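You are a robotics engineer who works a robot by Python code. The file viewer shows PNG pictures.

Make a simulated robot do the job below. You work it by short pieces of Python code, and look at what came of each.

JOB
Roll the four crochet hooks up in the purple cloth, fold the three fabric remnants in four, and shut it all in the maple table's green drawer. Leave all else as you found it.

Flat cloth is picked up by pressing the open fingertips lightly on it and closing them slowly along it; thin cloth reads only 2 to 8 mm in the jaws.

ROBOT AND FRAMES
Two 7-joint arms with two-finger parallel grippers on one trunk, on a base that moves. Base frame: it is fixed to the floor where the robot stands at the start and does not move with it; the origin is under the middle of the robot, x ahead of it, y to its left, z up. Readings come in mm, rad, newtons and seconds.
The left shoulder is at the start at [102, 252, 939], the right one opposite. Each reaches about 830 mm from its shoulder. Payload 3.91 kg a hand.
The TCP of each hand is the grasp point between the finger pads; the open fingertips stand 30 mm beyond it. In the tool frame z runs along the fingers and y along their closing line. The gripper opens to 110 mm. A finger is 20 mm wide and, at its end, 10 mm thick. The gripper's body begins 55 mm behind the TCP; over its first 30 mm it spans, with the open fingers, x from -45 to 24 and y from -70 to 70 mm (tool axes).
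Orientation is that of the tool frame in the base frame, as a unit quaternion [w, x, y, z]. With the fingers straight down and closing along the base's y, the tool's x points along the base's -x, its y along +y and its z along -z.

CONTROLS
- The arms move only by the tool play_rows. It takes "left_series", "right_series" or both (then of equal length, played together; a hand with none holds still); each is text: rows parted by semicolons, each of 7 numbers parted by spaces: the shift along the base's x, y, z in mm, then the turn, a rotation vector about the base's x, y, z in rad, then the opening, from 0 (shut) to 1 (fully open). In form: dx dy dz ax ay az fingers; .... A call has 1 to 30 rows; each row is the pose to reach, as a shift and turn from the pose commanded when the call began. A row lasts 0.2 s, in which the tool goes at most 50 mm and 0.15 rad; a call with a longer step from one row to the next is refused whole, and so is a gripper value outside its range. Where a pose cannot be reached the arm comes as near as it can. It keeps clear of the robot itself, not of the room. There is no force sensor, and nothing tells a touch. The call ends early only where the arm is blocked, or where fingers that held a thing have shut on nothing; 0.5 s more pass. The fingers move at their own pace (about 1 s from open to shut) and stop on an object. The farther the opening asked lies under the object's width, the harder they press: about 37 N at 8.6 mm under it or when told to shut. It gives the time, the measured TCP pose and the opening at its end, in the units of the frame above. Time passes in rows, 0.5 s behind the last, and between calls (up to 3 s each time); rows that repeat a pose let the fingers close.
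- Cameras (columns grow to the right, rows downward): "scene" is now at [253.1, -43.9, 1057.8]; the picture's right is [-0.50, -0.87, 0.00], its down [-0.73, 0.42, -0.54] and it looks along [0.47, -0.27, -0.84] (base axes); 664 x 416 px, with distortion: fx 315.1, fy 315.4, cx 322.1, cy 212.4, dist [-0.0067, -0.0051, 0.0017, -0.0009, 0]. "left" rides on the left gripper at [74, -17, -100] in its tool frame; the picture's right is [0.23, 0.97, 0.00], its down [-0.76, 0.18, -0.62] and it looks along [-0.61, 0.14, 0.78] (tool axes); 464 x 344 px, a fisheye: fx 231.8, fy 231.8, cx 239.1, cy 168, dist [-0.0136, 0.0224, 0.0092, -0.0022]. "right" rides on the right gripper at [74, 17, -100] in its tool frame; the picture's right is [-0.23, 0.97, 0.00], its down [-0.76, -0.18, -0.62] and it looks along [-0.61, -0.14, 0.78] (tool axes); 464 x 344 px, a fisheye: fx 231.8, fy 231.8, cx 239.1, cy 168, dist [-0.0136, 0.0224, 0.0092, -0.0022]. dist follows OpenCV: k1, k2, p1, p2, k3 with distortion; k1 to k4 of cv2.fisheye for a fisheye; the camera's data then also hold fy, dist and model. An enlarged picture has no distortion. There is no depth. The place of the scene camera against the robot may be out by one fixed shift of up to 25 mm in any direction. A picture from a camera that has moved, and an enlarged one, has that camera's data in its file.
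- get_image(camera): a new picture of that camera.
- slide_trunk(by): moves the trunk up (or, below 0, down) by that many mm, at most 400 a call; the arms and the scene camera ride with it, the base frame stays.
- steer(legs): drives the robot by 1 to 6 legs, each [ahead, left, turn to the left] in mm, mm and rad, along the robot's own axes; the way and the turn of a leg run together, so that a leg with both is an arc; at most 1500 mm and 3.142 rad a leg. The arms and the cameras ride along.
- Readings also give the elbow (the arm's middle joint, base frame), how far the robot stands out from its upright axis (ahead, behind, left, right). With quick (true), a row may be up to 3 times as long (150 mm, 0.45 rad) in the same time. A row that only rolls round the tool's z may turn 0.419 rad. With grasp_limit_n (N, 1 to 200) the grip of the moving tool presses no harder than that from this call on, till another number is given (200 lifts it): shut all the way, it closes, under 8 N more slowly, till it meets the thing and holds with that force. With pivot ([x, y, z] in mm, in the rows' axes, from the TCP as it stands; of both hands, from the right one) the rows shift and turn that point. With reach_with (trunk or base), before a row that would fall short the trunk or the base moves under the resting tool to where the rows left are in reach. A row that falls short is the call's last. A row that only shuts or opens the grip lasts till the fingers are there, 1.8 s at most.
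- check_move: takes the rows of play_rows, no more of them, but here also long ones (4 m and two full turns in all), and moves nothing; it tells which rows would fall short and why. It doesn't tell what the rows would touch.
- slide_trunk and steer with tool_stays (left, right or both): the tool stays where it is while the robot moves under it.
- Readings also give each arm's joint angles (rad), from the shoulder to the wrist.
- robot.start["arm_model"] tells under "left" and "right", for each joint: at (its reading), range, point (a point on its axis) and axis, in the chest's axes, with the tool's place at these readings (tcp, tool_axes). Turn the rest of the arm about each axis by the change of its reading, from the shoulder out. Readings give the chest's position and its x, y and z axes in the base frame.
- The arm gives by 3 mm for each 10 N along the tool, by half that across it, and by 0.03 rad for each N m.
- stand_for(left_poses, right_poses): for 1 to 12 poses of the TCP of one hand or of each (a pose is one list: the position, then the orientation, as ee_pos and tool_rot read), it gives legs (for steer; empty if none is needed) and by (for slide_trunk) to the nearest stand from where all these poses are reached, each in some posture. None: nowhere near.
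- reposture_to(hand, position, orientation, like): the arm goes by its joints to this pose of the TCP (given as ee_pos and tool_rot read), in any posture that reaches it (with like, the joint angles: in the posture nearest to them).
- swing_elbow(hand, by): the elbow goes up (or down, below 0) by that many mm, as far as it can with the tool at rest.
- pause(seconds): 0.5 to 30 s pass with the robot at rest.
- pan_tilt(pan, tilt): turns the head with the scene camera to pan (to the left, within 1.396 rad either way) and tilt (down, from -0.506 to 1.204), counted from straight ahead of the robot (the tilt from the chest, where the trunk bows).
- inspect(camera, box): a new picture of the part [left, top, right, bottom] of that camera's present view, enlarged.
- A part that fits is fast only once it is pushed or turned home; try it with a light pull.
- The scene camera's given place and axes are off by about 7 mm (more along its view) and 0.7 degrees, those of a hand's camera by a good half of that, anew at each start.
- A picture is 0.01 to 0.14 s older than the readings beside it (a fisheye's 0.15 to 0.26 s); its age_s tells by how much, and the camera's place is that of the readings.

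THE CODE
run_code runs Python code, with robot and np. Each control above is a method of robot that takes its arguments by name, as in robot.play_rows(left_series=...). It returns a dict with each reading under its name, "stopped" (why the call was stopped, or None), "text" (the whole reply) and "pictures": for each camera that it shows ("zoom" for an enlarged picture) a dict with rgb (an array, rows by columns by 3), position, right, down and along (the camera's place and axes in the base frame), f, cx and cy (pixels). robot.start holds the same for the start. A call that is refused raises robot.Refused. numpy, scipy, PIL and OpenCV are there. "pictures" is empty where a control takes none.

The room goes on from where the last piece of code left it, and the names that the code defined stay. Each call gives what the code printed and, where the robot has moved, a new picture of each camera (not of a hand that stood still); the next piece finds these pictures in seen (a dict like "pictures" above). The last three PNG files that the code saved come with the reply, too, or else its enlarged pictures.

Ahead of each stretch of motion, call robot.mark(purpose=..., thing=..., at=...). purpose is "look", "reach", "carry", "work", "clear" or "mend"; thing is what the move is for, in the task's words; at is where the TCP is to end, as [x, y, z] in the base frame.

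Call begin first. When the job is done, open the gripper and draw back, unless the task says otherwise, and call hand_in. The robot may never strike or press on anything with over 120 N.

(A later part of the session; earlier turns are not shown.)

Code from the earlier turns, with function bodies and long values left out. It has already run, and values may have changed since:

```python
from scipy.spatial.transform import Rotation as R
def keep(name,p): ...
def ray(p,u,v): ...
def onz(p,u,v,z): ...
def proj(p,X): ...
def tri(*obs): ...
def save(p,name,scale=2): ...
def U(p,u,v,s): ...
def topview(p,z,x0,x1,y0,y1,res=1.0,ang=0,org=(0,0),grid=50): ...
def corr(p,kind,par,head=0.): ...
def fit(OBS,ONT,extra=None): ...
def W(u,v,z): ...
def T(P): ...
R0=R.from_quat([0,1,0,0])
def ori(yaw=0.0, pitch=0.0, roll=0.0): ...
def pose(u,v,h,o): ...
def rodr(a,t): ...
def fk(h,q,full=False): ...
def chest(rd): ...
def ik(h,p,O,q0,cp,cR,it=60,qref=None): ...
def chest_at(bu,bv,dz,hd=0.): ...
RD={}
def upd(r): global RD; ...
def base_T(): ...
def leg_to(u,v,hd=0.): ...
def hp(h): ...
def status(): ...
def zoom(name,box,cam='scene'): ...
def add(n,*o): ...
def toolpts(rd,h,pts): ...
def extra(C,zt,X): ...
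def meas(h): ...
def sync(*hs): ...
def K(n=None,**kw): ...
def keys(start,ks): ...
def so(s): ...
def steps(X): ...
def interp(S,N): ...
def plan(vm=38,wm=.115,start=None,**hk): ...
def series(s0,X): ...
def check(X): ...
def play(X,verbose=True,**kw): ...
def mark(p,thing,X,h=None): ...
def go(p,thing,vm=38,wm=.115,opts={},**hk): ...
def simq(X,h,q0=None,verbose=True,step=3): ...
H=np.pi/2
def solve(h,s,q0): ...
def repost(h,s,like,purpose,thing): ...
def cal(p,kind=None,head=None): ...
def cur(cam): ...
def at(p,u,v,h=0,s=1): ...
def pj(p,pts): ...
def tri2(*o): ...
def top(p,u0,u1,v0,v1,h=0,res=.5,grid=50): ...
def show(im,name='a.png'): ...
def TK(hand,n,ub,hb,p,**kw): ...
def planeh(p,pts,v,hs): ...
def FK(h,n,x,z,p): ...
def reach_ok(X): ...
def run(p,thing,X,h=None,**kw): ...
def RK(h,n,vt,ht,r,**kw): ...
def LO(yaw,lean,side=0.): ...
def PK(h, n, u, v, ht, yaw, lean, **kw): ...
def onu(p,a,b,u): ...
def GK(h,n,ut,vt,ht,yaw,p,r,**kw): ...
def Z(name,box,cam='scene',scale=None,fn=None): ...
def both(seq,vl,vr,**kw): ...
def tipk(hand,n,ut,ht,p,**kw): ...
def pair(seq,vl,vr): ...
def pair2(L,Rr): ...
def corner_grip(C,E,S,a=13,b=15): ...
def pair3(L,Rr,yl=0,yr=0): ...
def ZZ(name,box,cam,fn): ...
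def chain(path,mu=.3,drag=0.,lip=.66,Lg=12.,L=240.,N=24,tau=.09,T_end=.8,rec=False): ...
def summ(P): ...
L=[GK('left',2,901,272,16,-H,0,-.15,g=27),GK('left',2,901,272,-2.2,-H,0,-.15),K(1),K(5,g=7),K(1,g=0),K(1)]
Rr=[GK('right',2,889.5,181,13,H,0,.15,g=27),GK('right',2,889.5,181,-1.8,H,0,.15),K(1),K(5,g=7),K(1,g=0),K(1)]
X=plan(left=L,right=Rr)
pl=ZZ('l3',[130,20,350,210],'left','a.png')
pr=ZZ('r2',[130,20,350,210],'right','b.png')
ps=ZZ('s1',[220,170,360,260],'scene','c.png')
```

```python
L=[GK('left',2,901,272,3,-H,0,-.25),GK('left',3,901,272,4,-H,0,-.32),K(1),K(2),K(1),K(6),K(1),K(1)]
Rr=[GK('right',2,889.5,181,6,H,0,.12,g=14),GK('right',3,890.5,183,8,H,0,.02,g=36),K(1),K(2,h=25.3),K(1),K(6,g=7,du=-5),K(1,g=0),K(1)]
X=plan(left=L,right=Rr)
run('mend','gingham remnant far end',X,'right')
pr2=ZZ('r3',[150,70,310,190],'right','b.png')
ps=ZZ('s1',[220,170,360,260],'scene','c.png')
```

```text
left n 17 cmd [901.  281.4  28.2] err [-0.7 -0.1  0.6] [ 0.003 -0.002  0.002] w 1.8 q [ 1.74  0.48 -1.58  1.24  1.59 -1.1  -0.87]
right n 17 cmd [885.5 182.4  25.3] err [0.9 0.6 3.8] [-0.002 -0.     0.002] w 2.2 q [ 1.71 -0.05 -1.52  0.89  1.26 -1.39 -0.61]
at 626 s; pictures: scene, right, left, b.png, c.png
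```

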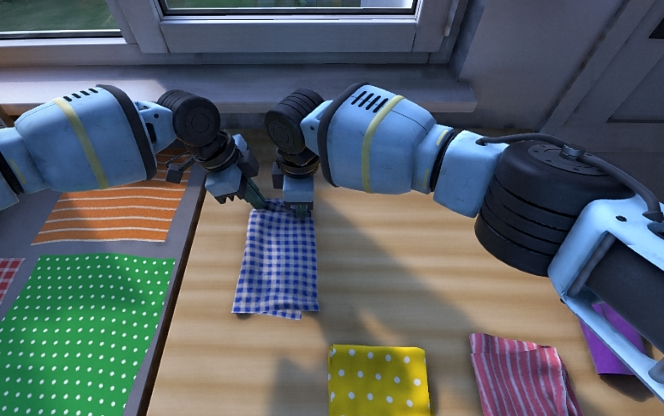

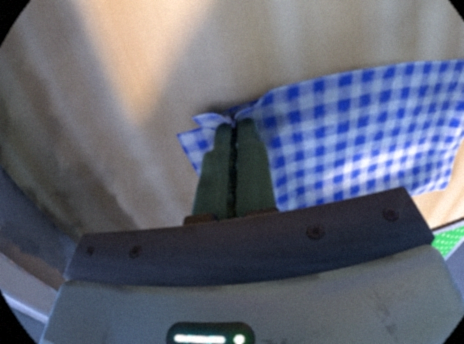

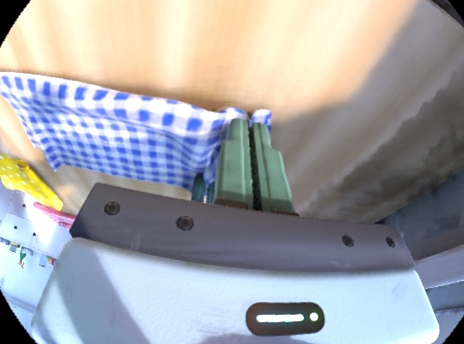

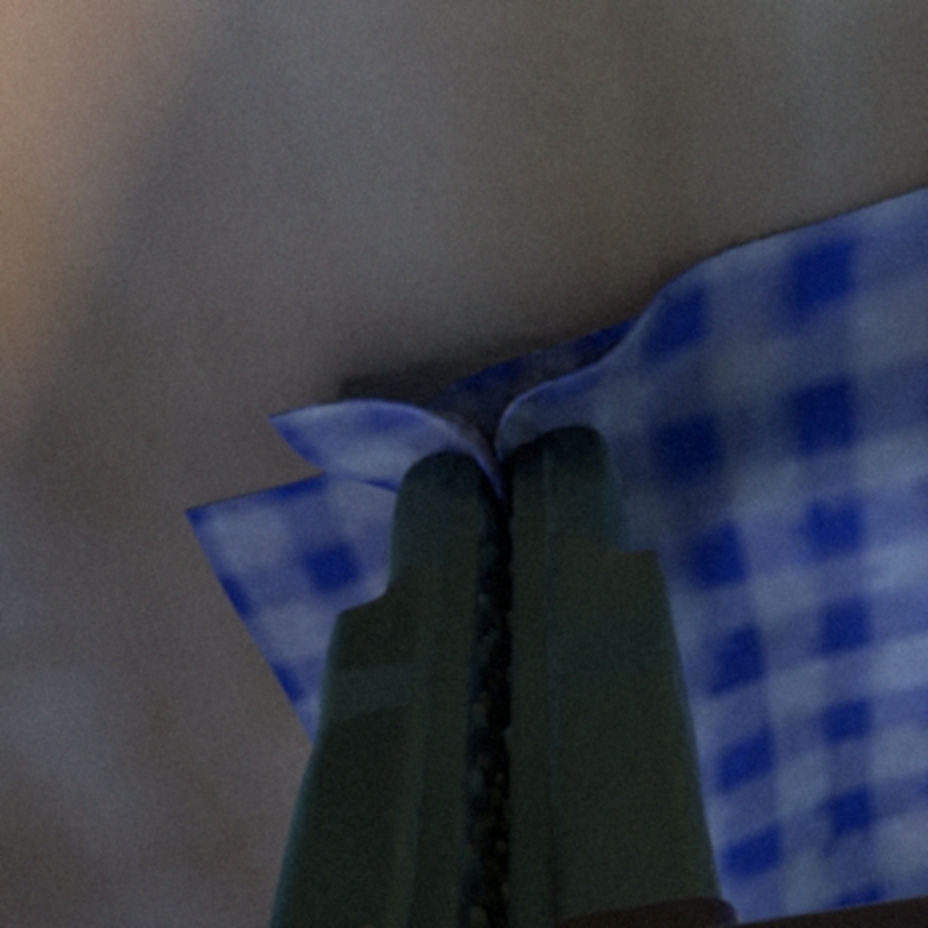

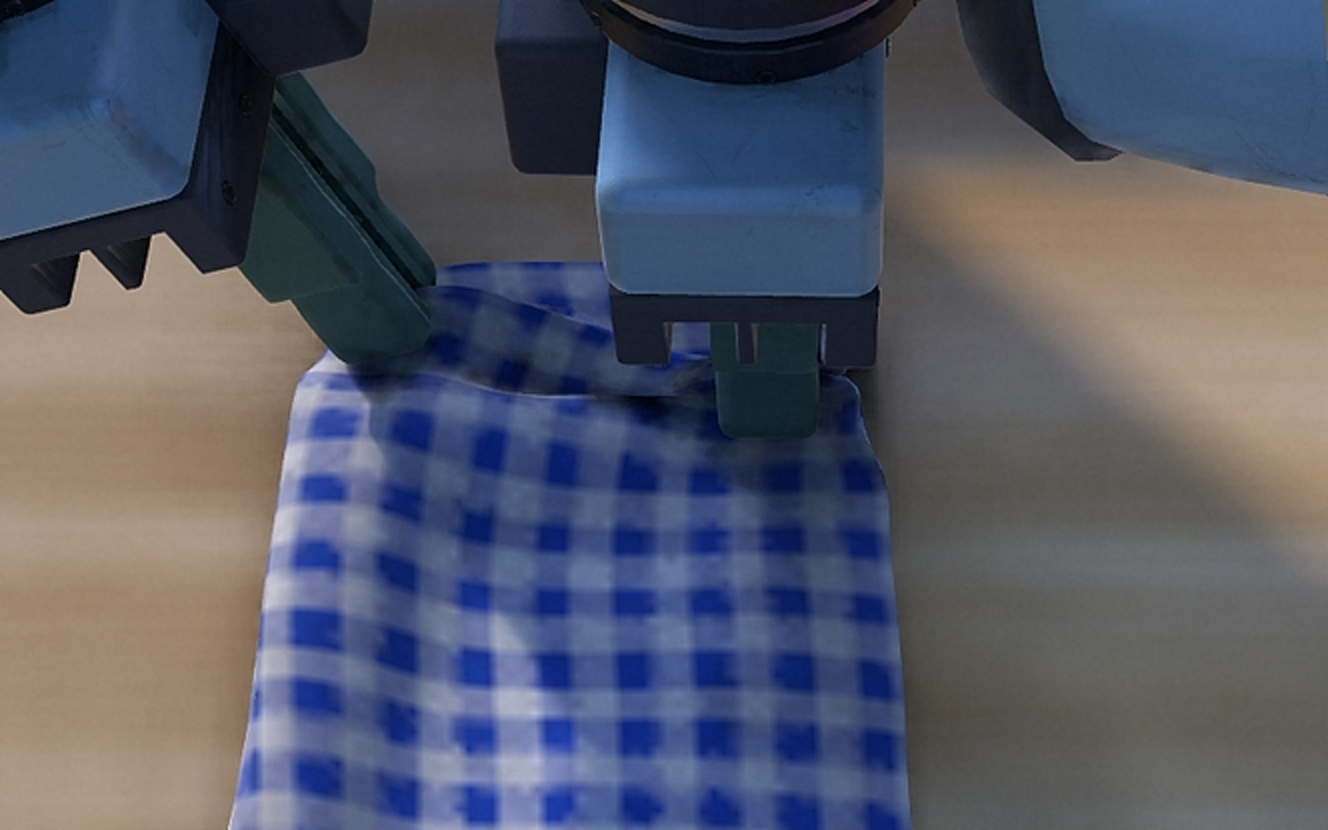

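```python
print(at(pr2,187/2,511/2,0),at(pr2,315/2,735/2,0),at(pr2,273/2,416/2,4))
L=[GK('left',2,902,272,8,-H,0,-.38),GK('left',3,905,272,17,-H,0,-.46),K(1)]
Rr=[GK('right',2,886,183,6,H,0,.02,g=22),GK('right',3,898,196,17,H,0,.02,g=54),K(1)]
X=plan(left=L,right=Rr)
run('mend','gingham remnant far end',X,'right')
pr2=ZZ('r3',[130,60,330,210],'right','b.png')
ps=ZZ('s1',[230,175,340,245],'scene','c.png')
pl=ZZ('l3',[170,80,330,220],'left','a.png')
```

```text
[922.9 173.8  -0. ] [920.5 210.4  -0. ] [907.5 163.2   4. ]
left n 6 cmd [905.  285.3  39.6] err [ 0.5 -0.1  0.7] [0.003 0.    0.004] w 1.8 q [ 1.7   0.52 -1.5   1.23  1.69 -1.08 -0.98]
right n 6 cmd [898.  195.4  45.4] err [ 0.  -0.6 -0.2] [-0.002 -0.     0.002] w 54.4 q [ 1.74 -0.12 -1.49  0.78  1.27 -1.4  -0.66]
at 628 s; pictures: scene, right, left, b.png, c.png, a.png
```

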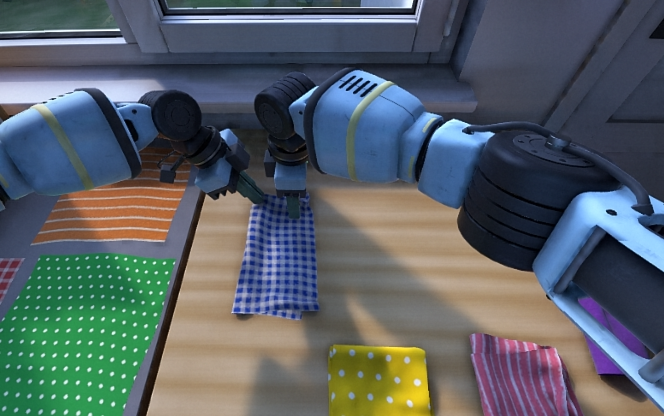

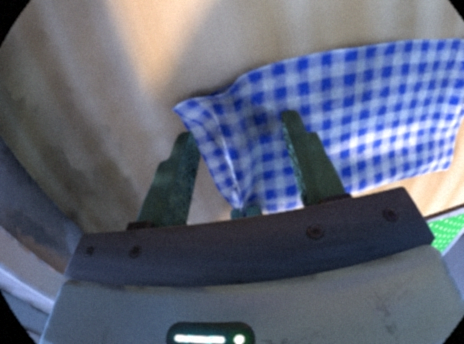

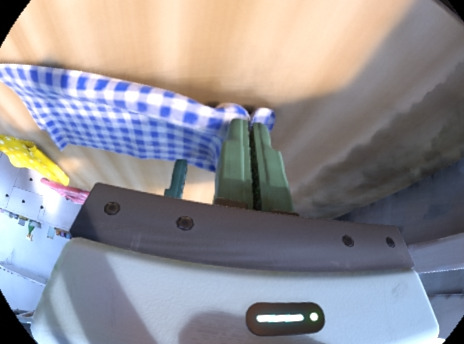

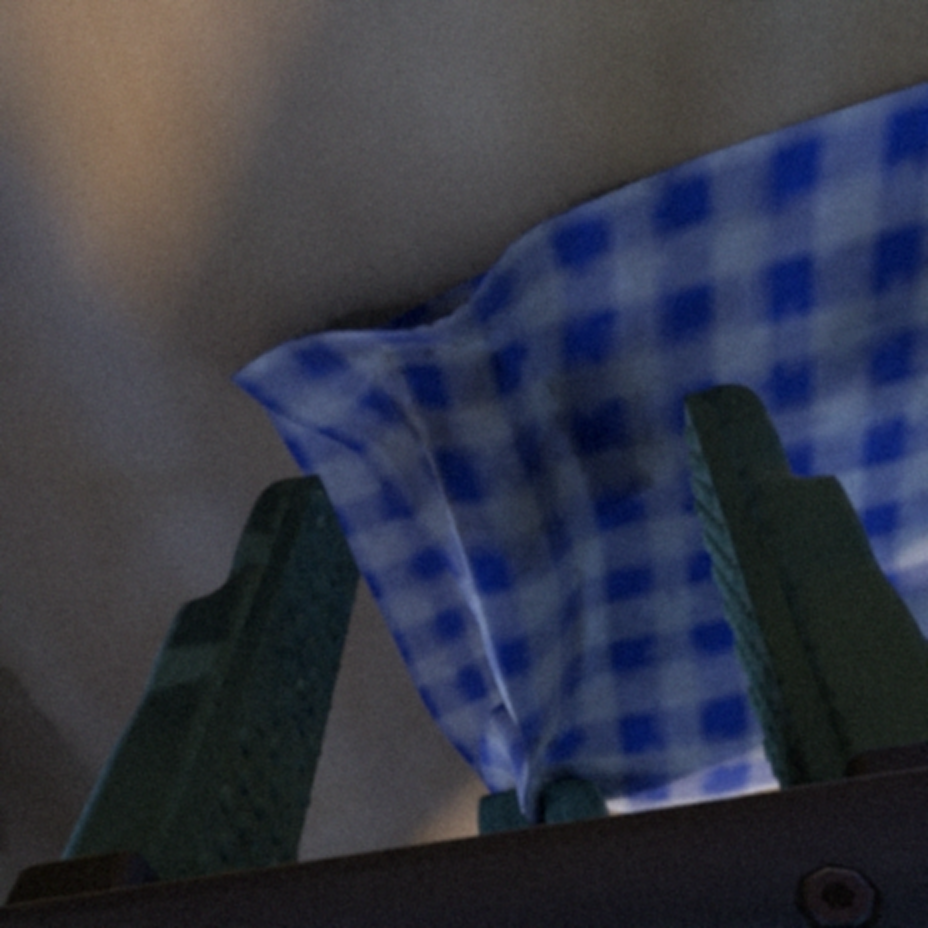

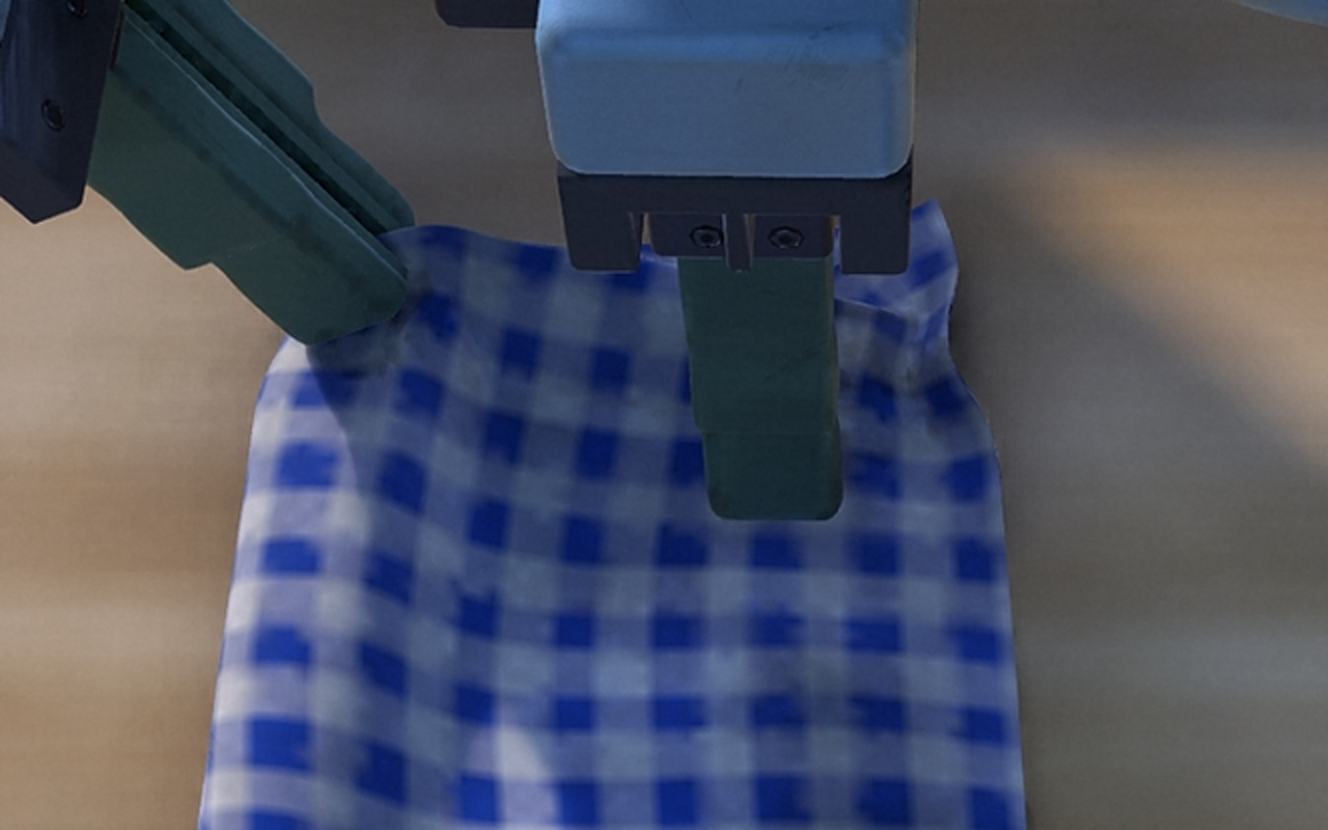

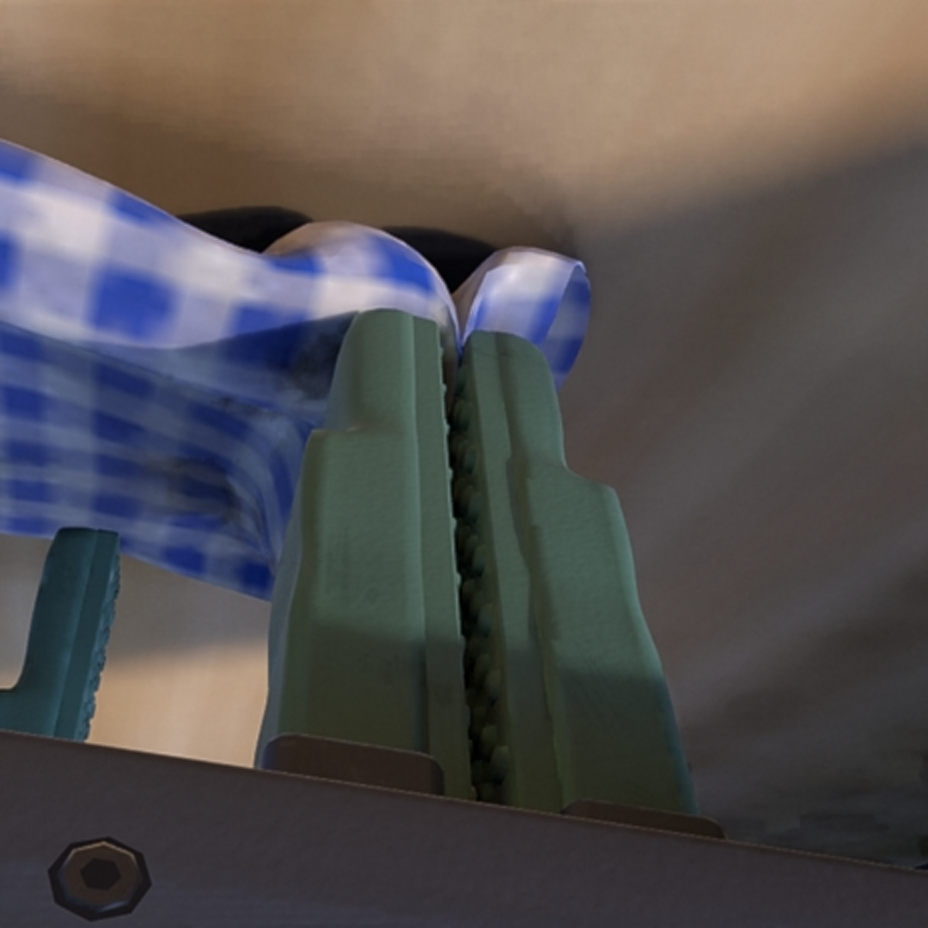

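```python
for n,(x,y) in dict(c=(268,411),a=(300,468),b=(360,570),d=(420,690),e=(495,790)).items(): print(n,[at(pr2,x/2,y/2,h) for h in (0,6,12)])
print('tip',at(pr2,320/2,477/2,15.4),at(pr2,360/2,572/2,15.4))
print('topcorner',tri2((pr2,235/2,378/2),(ps,937/2,201/2)))
```

```text
c [array([934.4, 181.1,  -0. ]), array([932.1, 178.6,   6. ]), array([929.7, 176.1,  12. ])]
a [array([933.4, 192.1,  -0. ]), array([931.1, 189.2,   6. ]), array([928.8, 186.2,  12. ])]
b [array([930.8, 214.8,  -0. ]), array([928.6, 210.8,   6. ]), array([926.4, 206.8,  12. ])]
d [array([929.2, 246.5,  -0. ]), array([927.1, 241.2,   6. ]), array([925. , 235.8,  12. ])]
e [array([922.1, 280.5,  -0. ]), array([920.3, 273.7,   6. ]), array([918.5, 266.9,  12. ])]
tip [925.2 186.7  15.4] [925.4 205.   15.4]
topcorner (array([936. , 173.3,   1.9]), array([0.6, 0.6]))
at 628 s; pictures: none, as the robot has not moved
```

```python
Rr=[GK('right',3,918,197,17,H,0,.02,g=41),K(2,h=25.2,pitch=-.015),K(1)]
X=plan(right=Rr)
run('mend','gingham remnant far end',X,'right')
pr2=ZZ('r3',[130,60,330,210],'right','b.png')
```

```text
right n 6 cmd [918.  196.4  25.2] err [0.4 0.  3.2] [ 0.002 -0.003  0.004] w 42.4 q [ 1.74 -0.29 -1.46  0.39  1.29 -1.35 -0.88]
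at 629 s; pictures: scene, right, b.png
```

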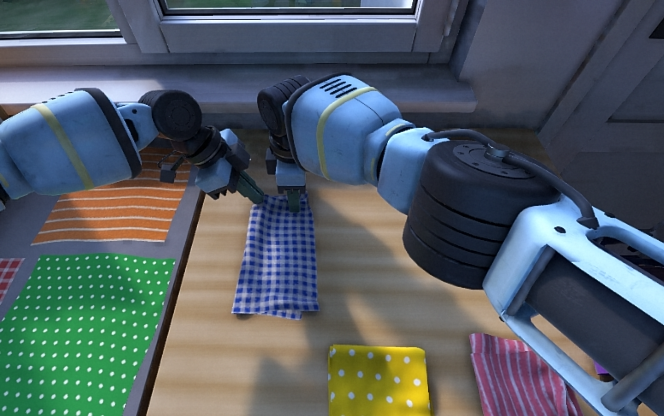

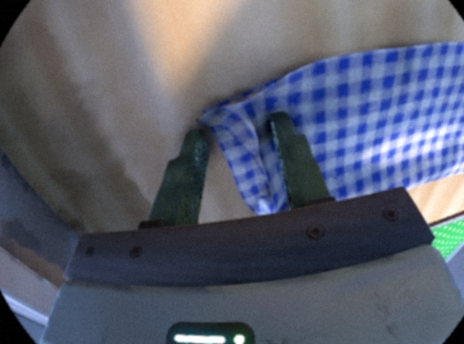

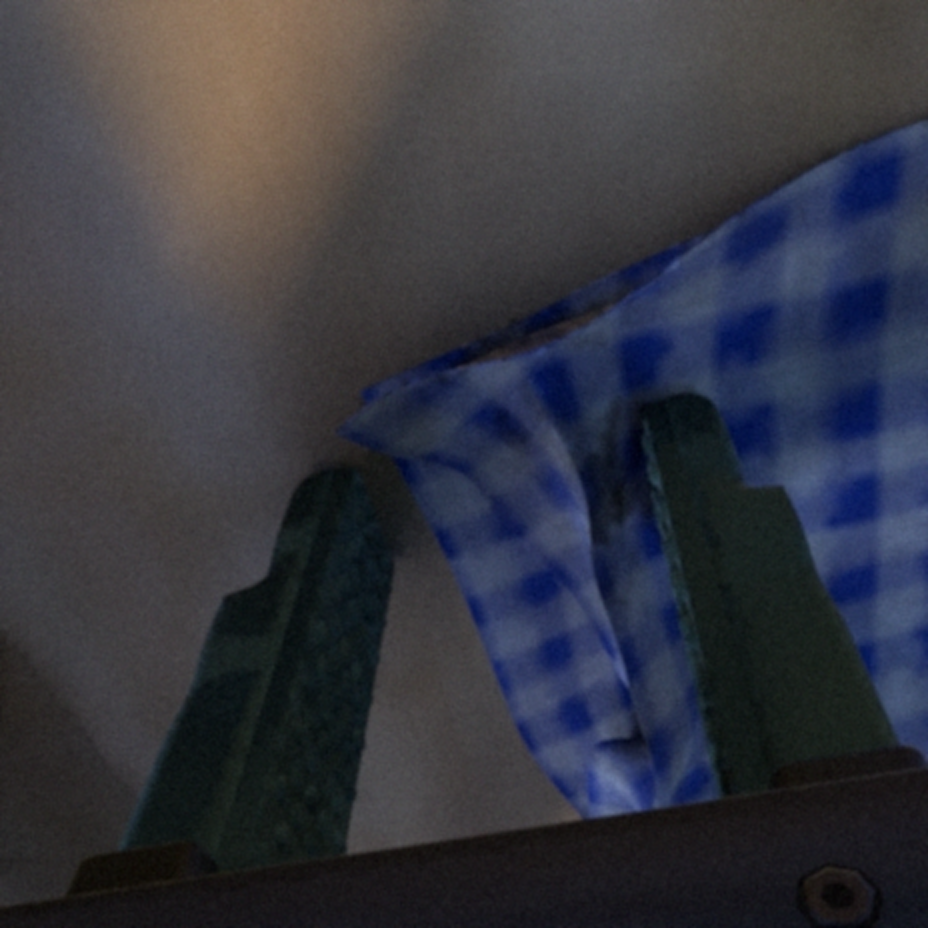

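```python
X=plan(right=[K(7,g=7,du=-16,pitch=-.03),K(1,g=0,du=-2),K(1)])
run('mend','gingham remnant far end',X,'right')
pr2=ZZ('r3',[150,70,310,190],'right','b.png')
ps=ZZ('s1',[210,175,370,335],'scene','c.png')
```

```text
right n 9 cmd [900.  196.4  25.2] err [-0.3  0.8  3.4] [ 0.002 -0.    -0.   ] w 10.8 q [ 1.71 -0.18 -1.47  0.64  1.27 -1.39 -0.74]
at 632 s; pictures: scene, right, b.png, c.png
```

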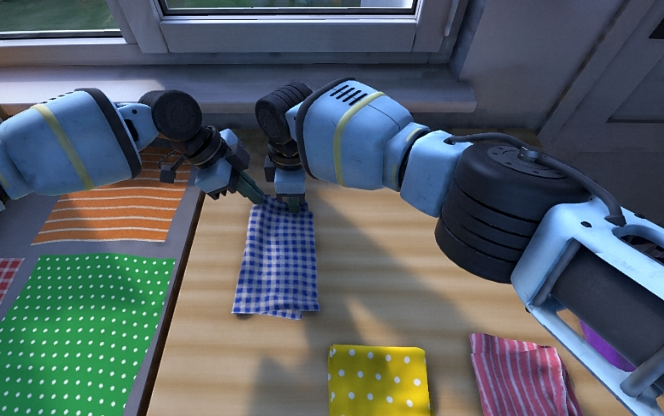

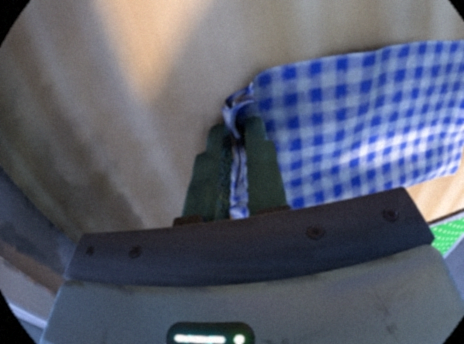

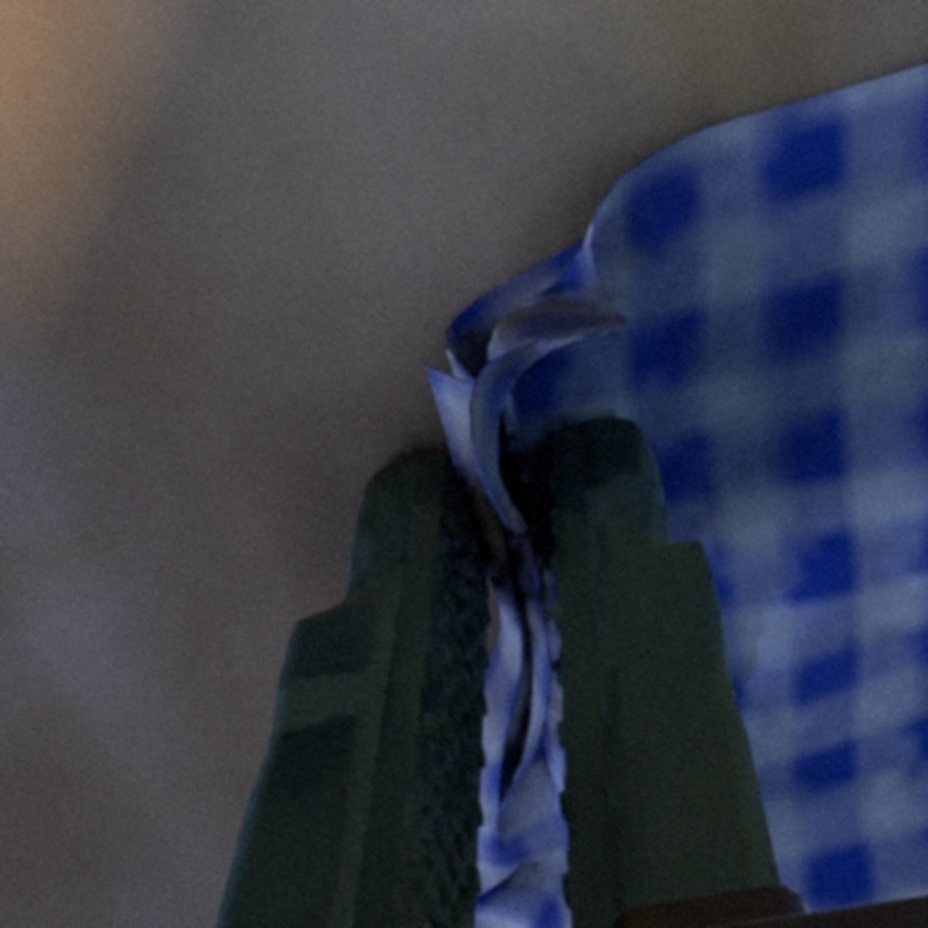

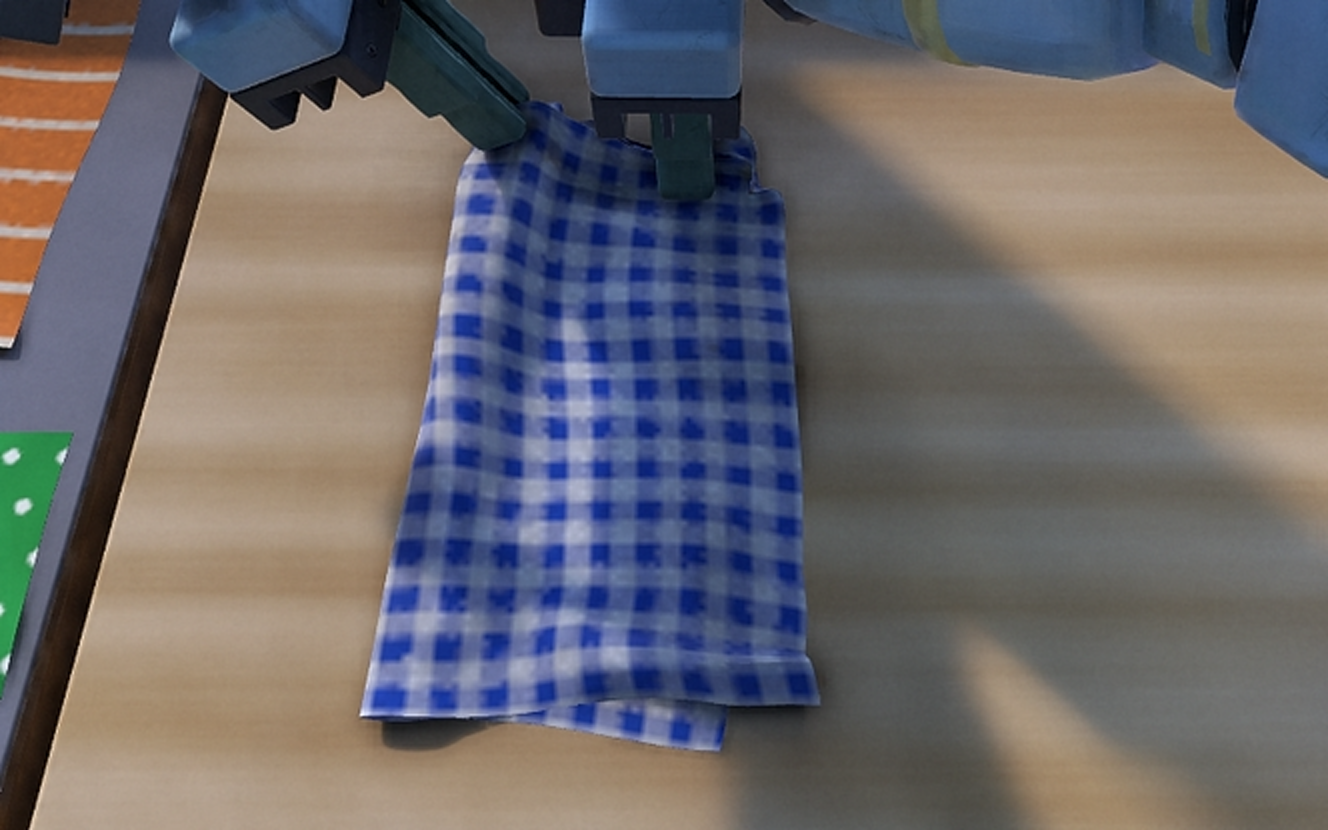

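```python
def ypr(Rm,near=0):
    e=(Rm*R0.inv()).as_euler('zyx')*[1,-1,1];e[0]+=2*np.pi*np.round((near-e[0])/(2*np.pi));return e
def LK(h,n,u,v,ht,yaw,p,lean,**kw):
    e=ypr(R.from_euler('y',-p)*R.from_euler('x',lean)*R.from_euler('z',yaw)*R0,yaw)
    return GK(h,n,u,v,ht,*e,**kw)
print([at(ps,x/2,y/2,h) for x,y,h in [(362,714,8),(819,703,3),(722,750,1)]])
X=plan(right=[LK('right',2,900,197,2,H,-.02,.02),K(2),LK('right',2,897,197,18,H,.05,.05)],left=[K(2),K(2),LK('left',2,902,272,22,-H,.05,-.42)])
run('work','gingham remnant',X,'right')
pr2=ZZ('r3',[150,70,310,190],'right','b.png')
```

```text
[array([687.4, 286. ,   8. ]), array([692. , 148.3,   3. ]), array([678.5, 177.6,   1. ])]
right n 6 cmd [895.5 195.5  46.3] err [ 0.3 -0.4  0.3] [-0.001  0.     0.001] w 2.4 q [ 1.75 -0.06 -1.53  0.91  1.27 -1.35 -0.58]
left n 6 cmd [900.6 284.2  45.1] err [ 0.1 -0.4  0.3] [ 0.002 -0.    -0.005] w 1.8 q [ 1.72  0.55 -1.54  1.32  1.63 -1.03 -0.91]
at 633 s; pictures: scene, right, left, b.png
```

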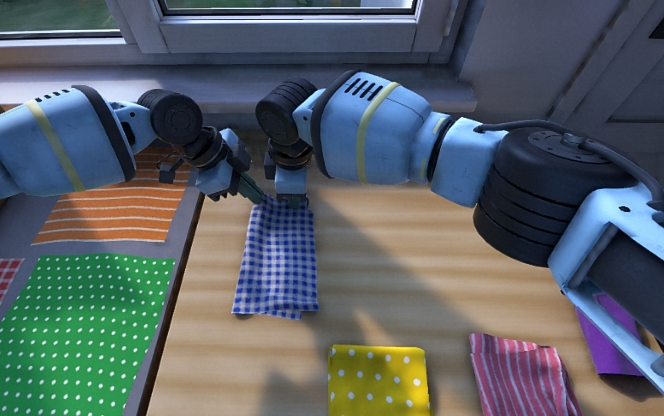

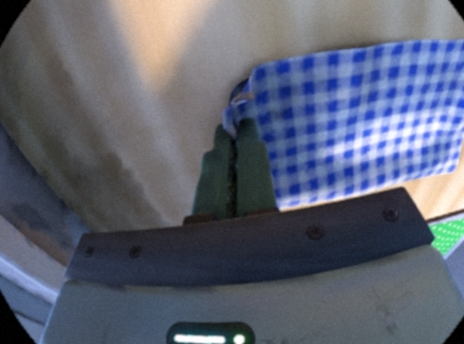

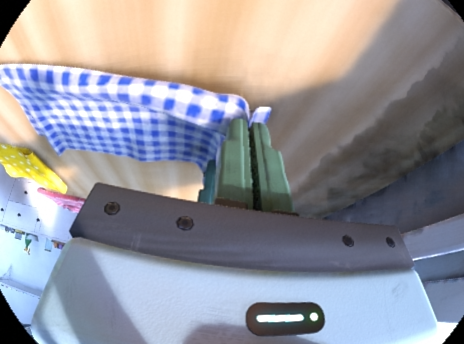

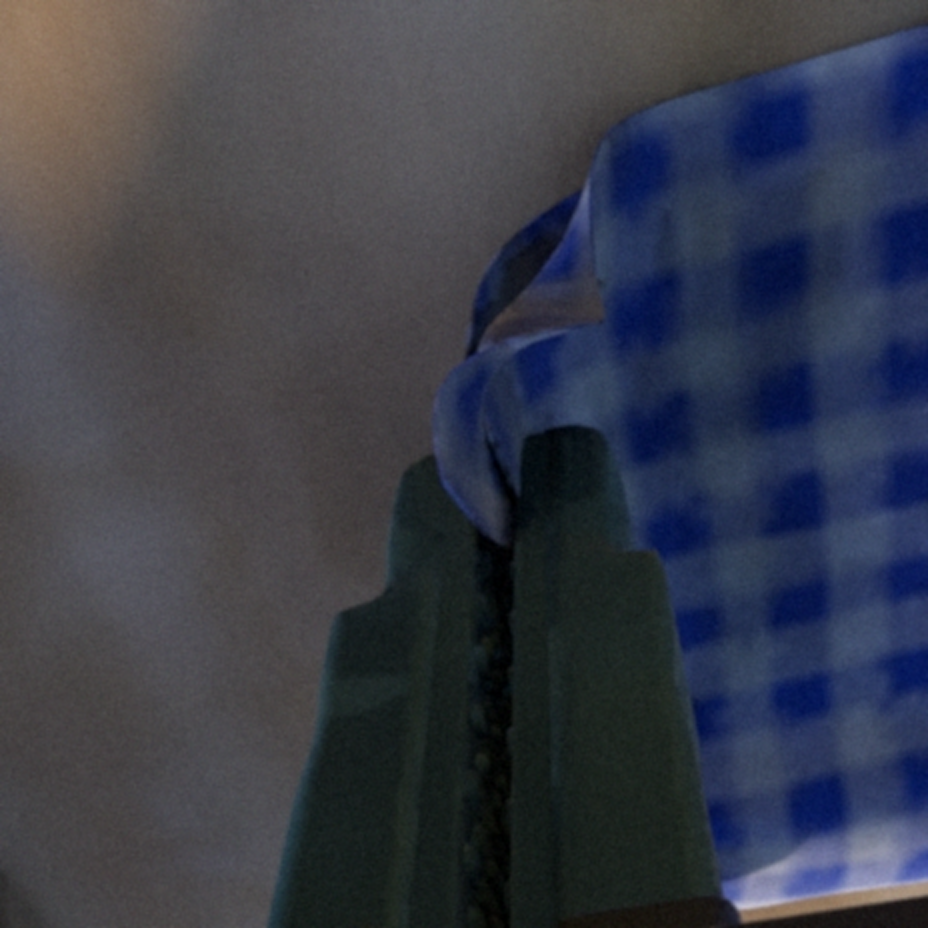

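```python
path=[(2,880,52,.15,.36,.1),(2,846,82,.32,.32,.14),(2,803,92,.5,.3,.16),(2,764,70,.68,.28,.18),(2,737,36,.8,.28,.18),(2,722,16,.85,.28,.18)]
X=plan(left=[LK('left',n,u+3,273,h,-H,p,-a) for n,u,h,p,a,b in path],right=[LK('right',n,u,196,h,H,p,b) for n,u,h,p,a,b in path])
run('work','gingham remnant',X,'right')
pr2=ZZ('r3',[130,30,370,210],'right','b.png')
pl=ZZ('l3',[110,30,350,210],'left','a.png')
ps=ZZ('s1',[210,230,370,335],'scene','c.png')
```

```text
left n 12 cmd [703.3 281.3  30.7] err [-0.6 -0.2  0.2] [-0.009 -0.003 -0.008] w 1.8 q [ 1.4   0.84 -1.84  2.32 -0.21 -1.21  0.2 ]
right n 12 cmd [699.8 190.6  33.9] err [-0.2  0.6  0.4] [ 0.    -0.006  0.003] w 2.4 q [ 1.61  0.14 -1.99  2.02  0.1  -1.62  0.45]
at 636 s; pictures: scene, right, left, b.png, a.png, c.png
```

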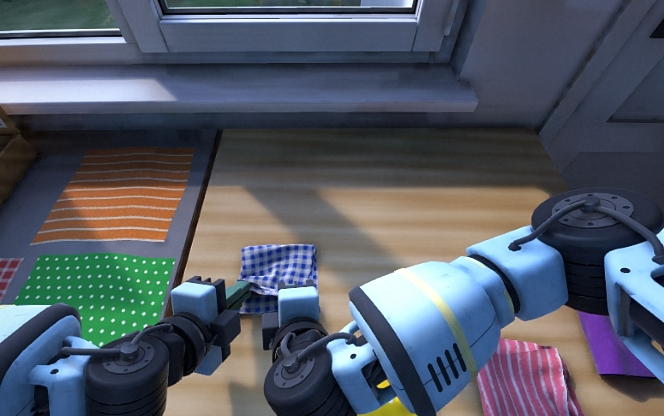

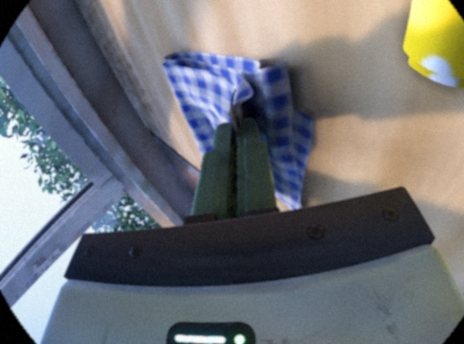

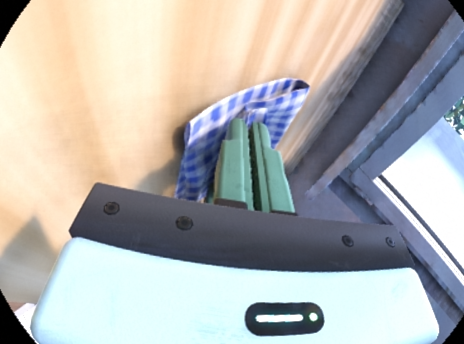

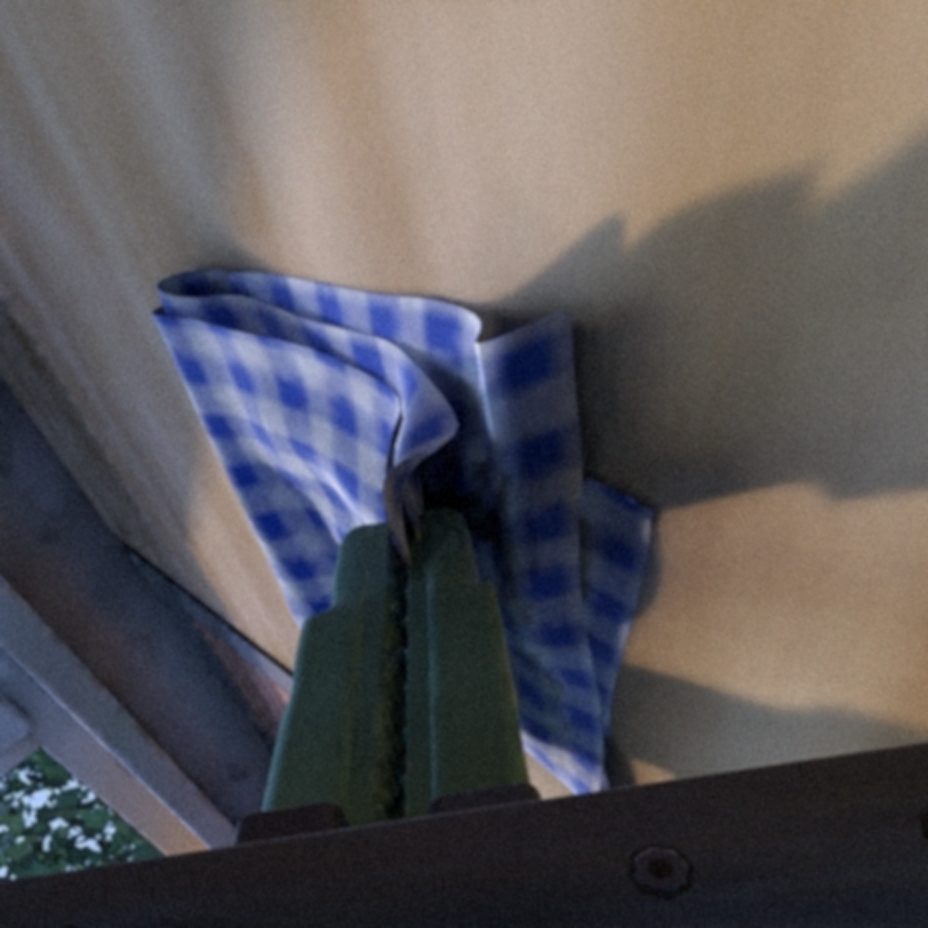

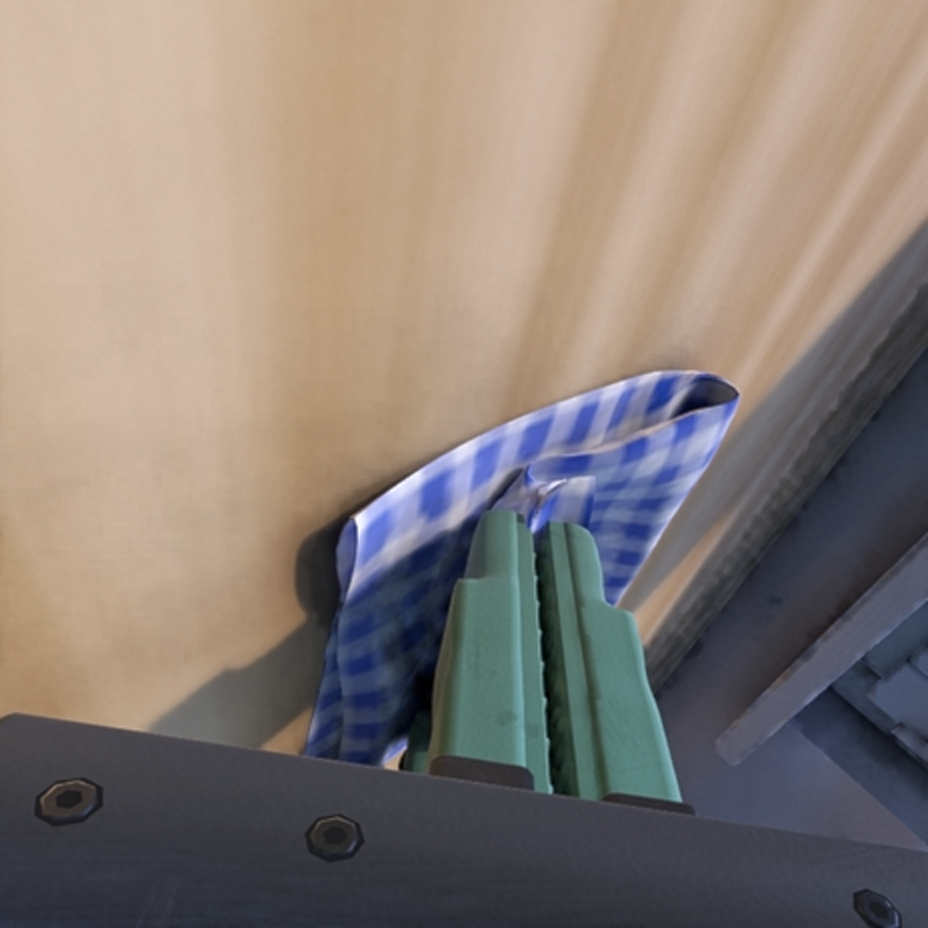

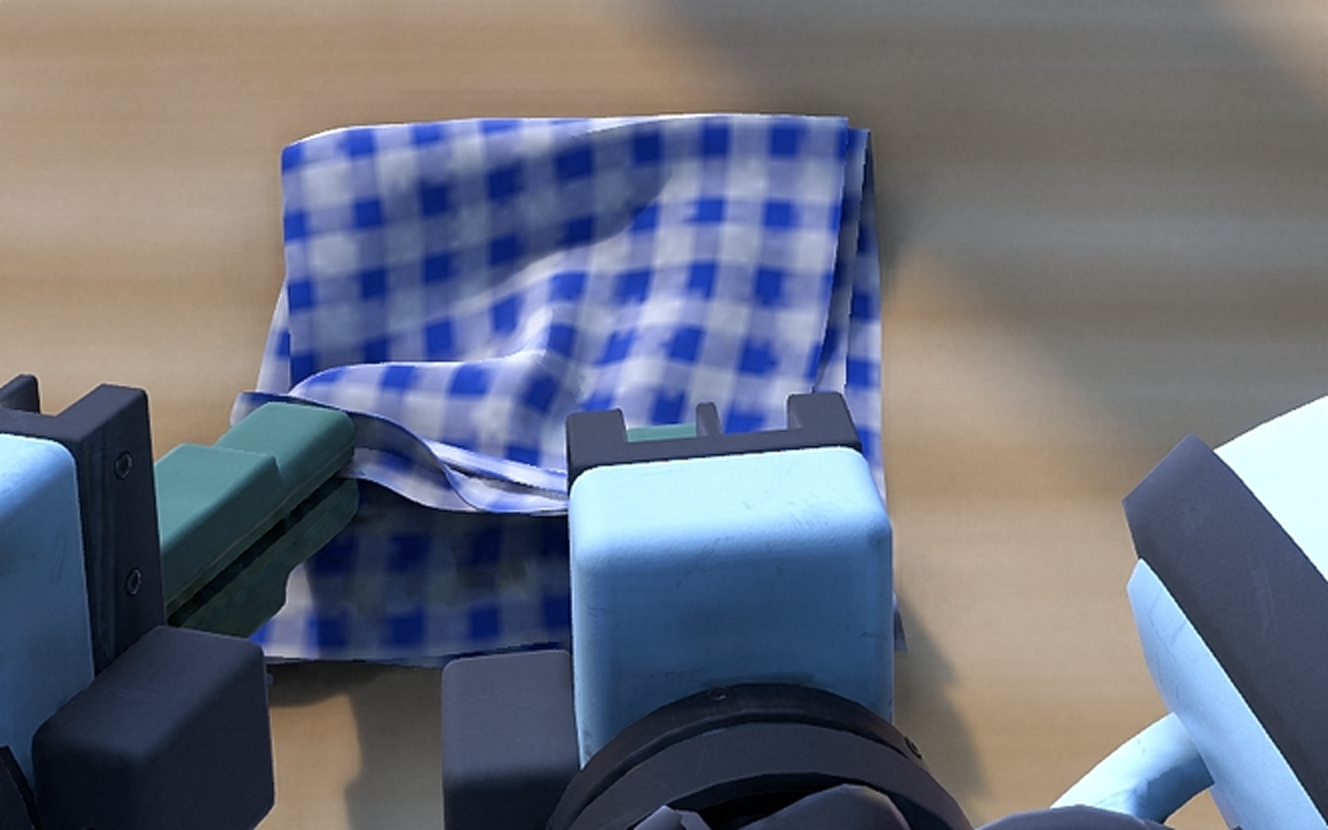

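```python
path=[(1,720,14,.85,.28,.18,{}),(2,719,15,.85,.28,.18,dict(g=16)),(2,692,34,.85,.28,.18,{}),(2,680,62,.7,.28,.18,{})]
X=plan(left=[LK('left',n,u+3,273+(0 if i<2 else 10*(i-1)),h,-H,p,-a,**k) for i,(n,u,h,p,a,b,k) in enumerate(path)],right=[LK('right',n,u,196-(0 if i<2 else 6*(i-1)),h,H,p,b,**k) for i,(n,u,h,p,a,b,k) in enumerate(path)])
run('clear','gingham remnant',X,'right')
pr2=ZZ('r3',[130,60,330,210],'right','b.png')
pl=ZZ('l3',[140,60,340,210],'left','a.png')
ps=ZZ('s1',[210,230,370,335],'scene','c.png')
```

```text
CHECK: left hand would fall short: row 7 (row 7: joint 4 at its end (1 is at the shoulder); short by 13.0 mm and 0.07 rad; the last pose is in reach with the trunk moved by 50.0 mm; with reach_with the robot looks for a place from which the rows are in reach)
Traceback (most recent call last):
  File "code260", line 3, in <module>
    run('clear','gingham remnant',X,'right')
    ~~~^^^^^^^^^^^^^^^^^^^^^^^^^^^^^^^^^^^^^
  File "code64", line 11, in run
    if not reach_ok(X): raise SystemExit('not played')
                        ^^^^^^^^^^^^^^^^^^^^^^^^^^^^^^
SystemExit: not played
at 636 s; pictures: scene
```

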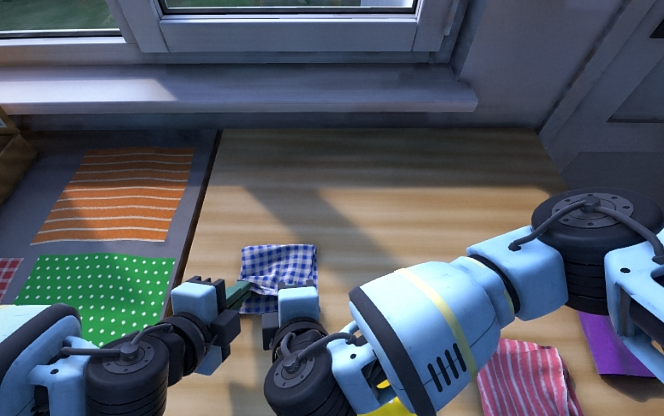

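```python
path=[(1,720,14,.85,.28,.18,{}),(2,719,15,.82,.28,.18,dict(g=16)),(2,695,30,.65,.28,.18,{}),(3,686,62,.3,.22,.15,{})]
X=plan(left=[LK('left',n,u+3,273+(0 if i<2 else 8*(i-1)),h,-H,p,-a,**k) for i,(n,u,h,p,a,b,k) in enumerate(path)],right=[LK('right',n,u,196-(0 if i<2 else 5*(i-1)),h,H,p,b,**k) for i,(n,u,h,p,a,b,k) in enumerate(path)])
run('clear','gingham remnant',X,'right')
pr2=ZZ('r3',[110,60,330,230],'right','b.png')
pl=ZZ('l3',[140,60,360,230],'left','a.png')
ps=ZZ('s1',[210,230,370,335],'scene','c.png')
```

```text
left n 8 cmd [680.3 295.5  85.7] err [-0.1 -0.3 -0.2] [-0.003  0.001 -0.003] w 16.4 q [ 1.71  0.88 -1.71  2.41  0.8  -1.25  0.03]
right n 8 cmd [677.2 181.5  88.7] err [-0.  -0.1 -0.8] [-0.001 -0.003 -0.002] w 16.0 q [ 1.67  0.24 -1.63  2.1   0.83 -1.57  0.26]
at 638 s; pictures: scene, right, left, b.png, a.png, c.png
```

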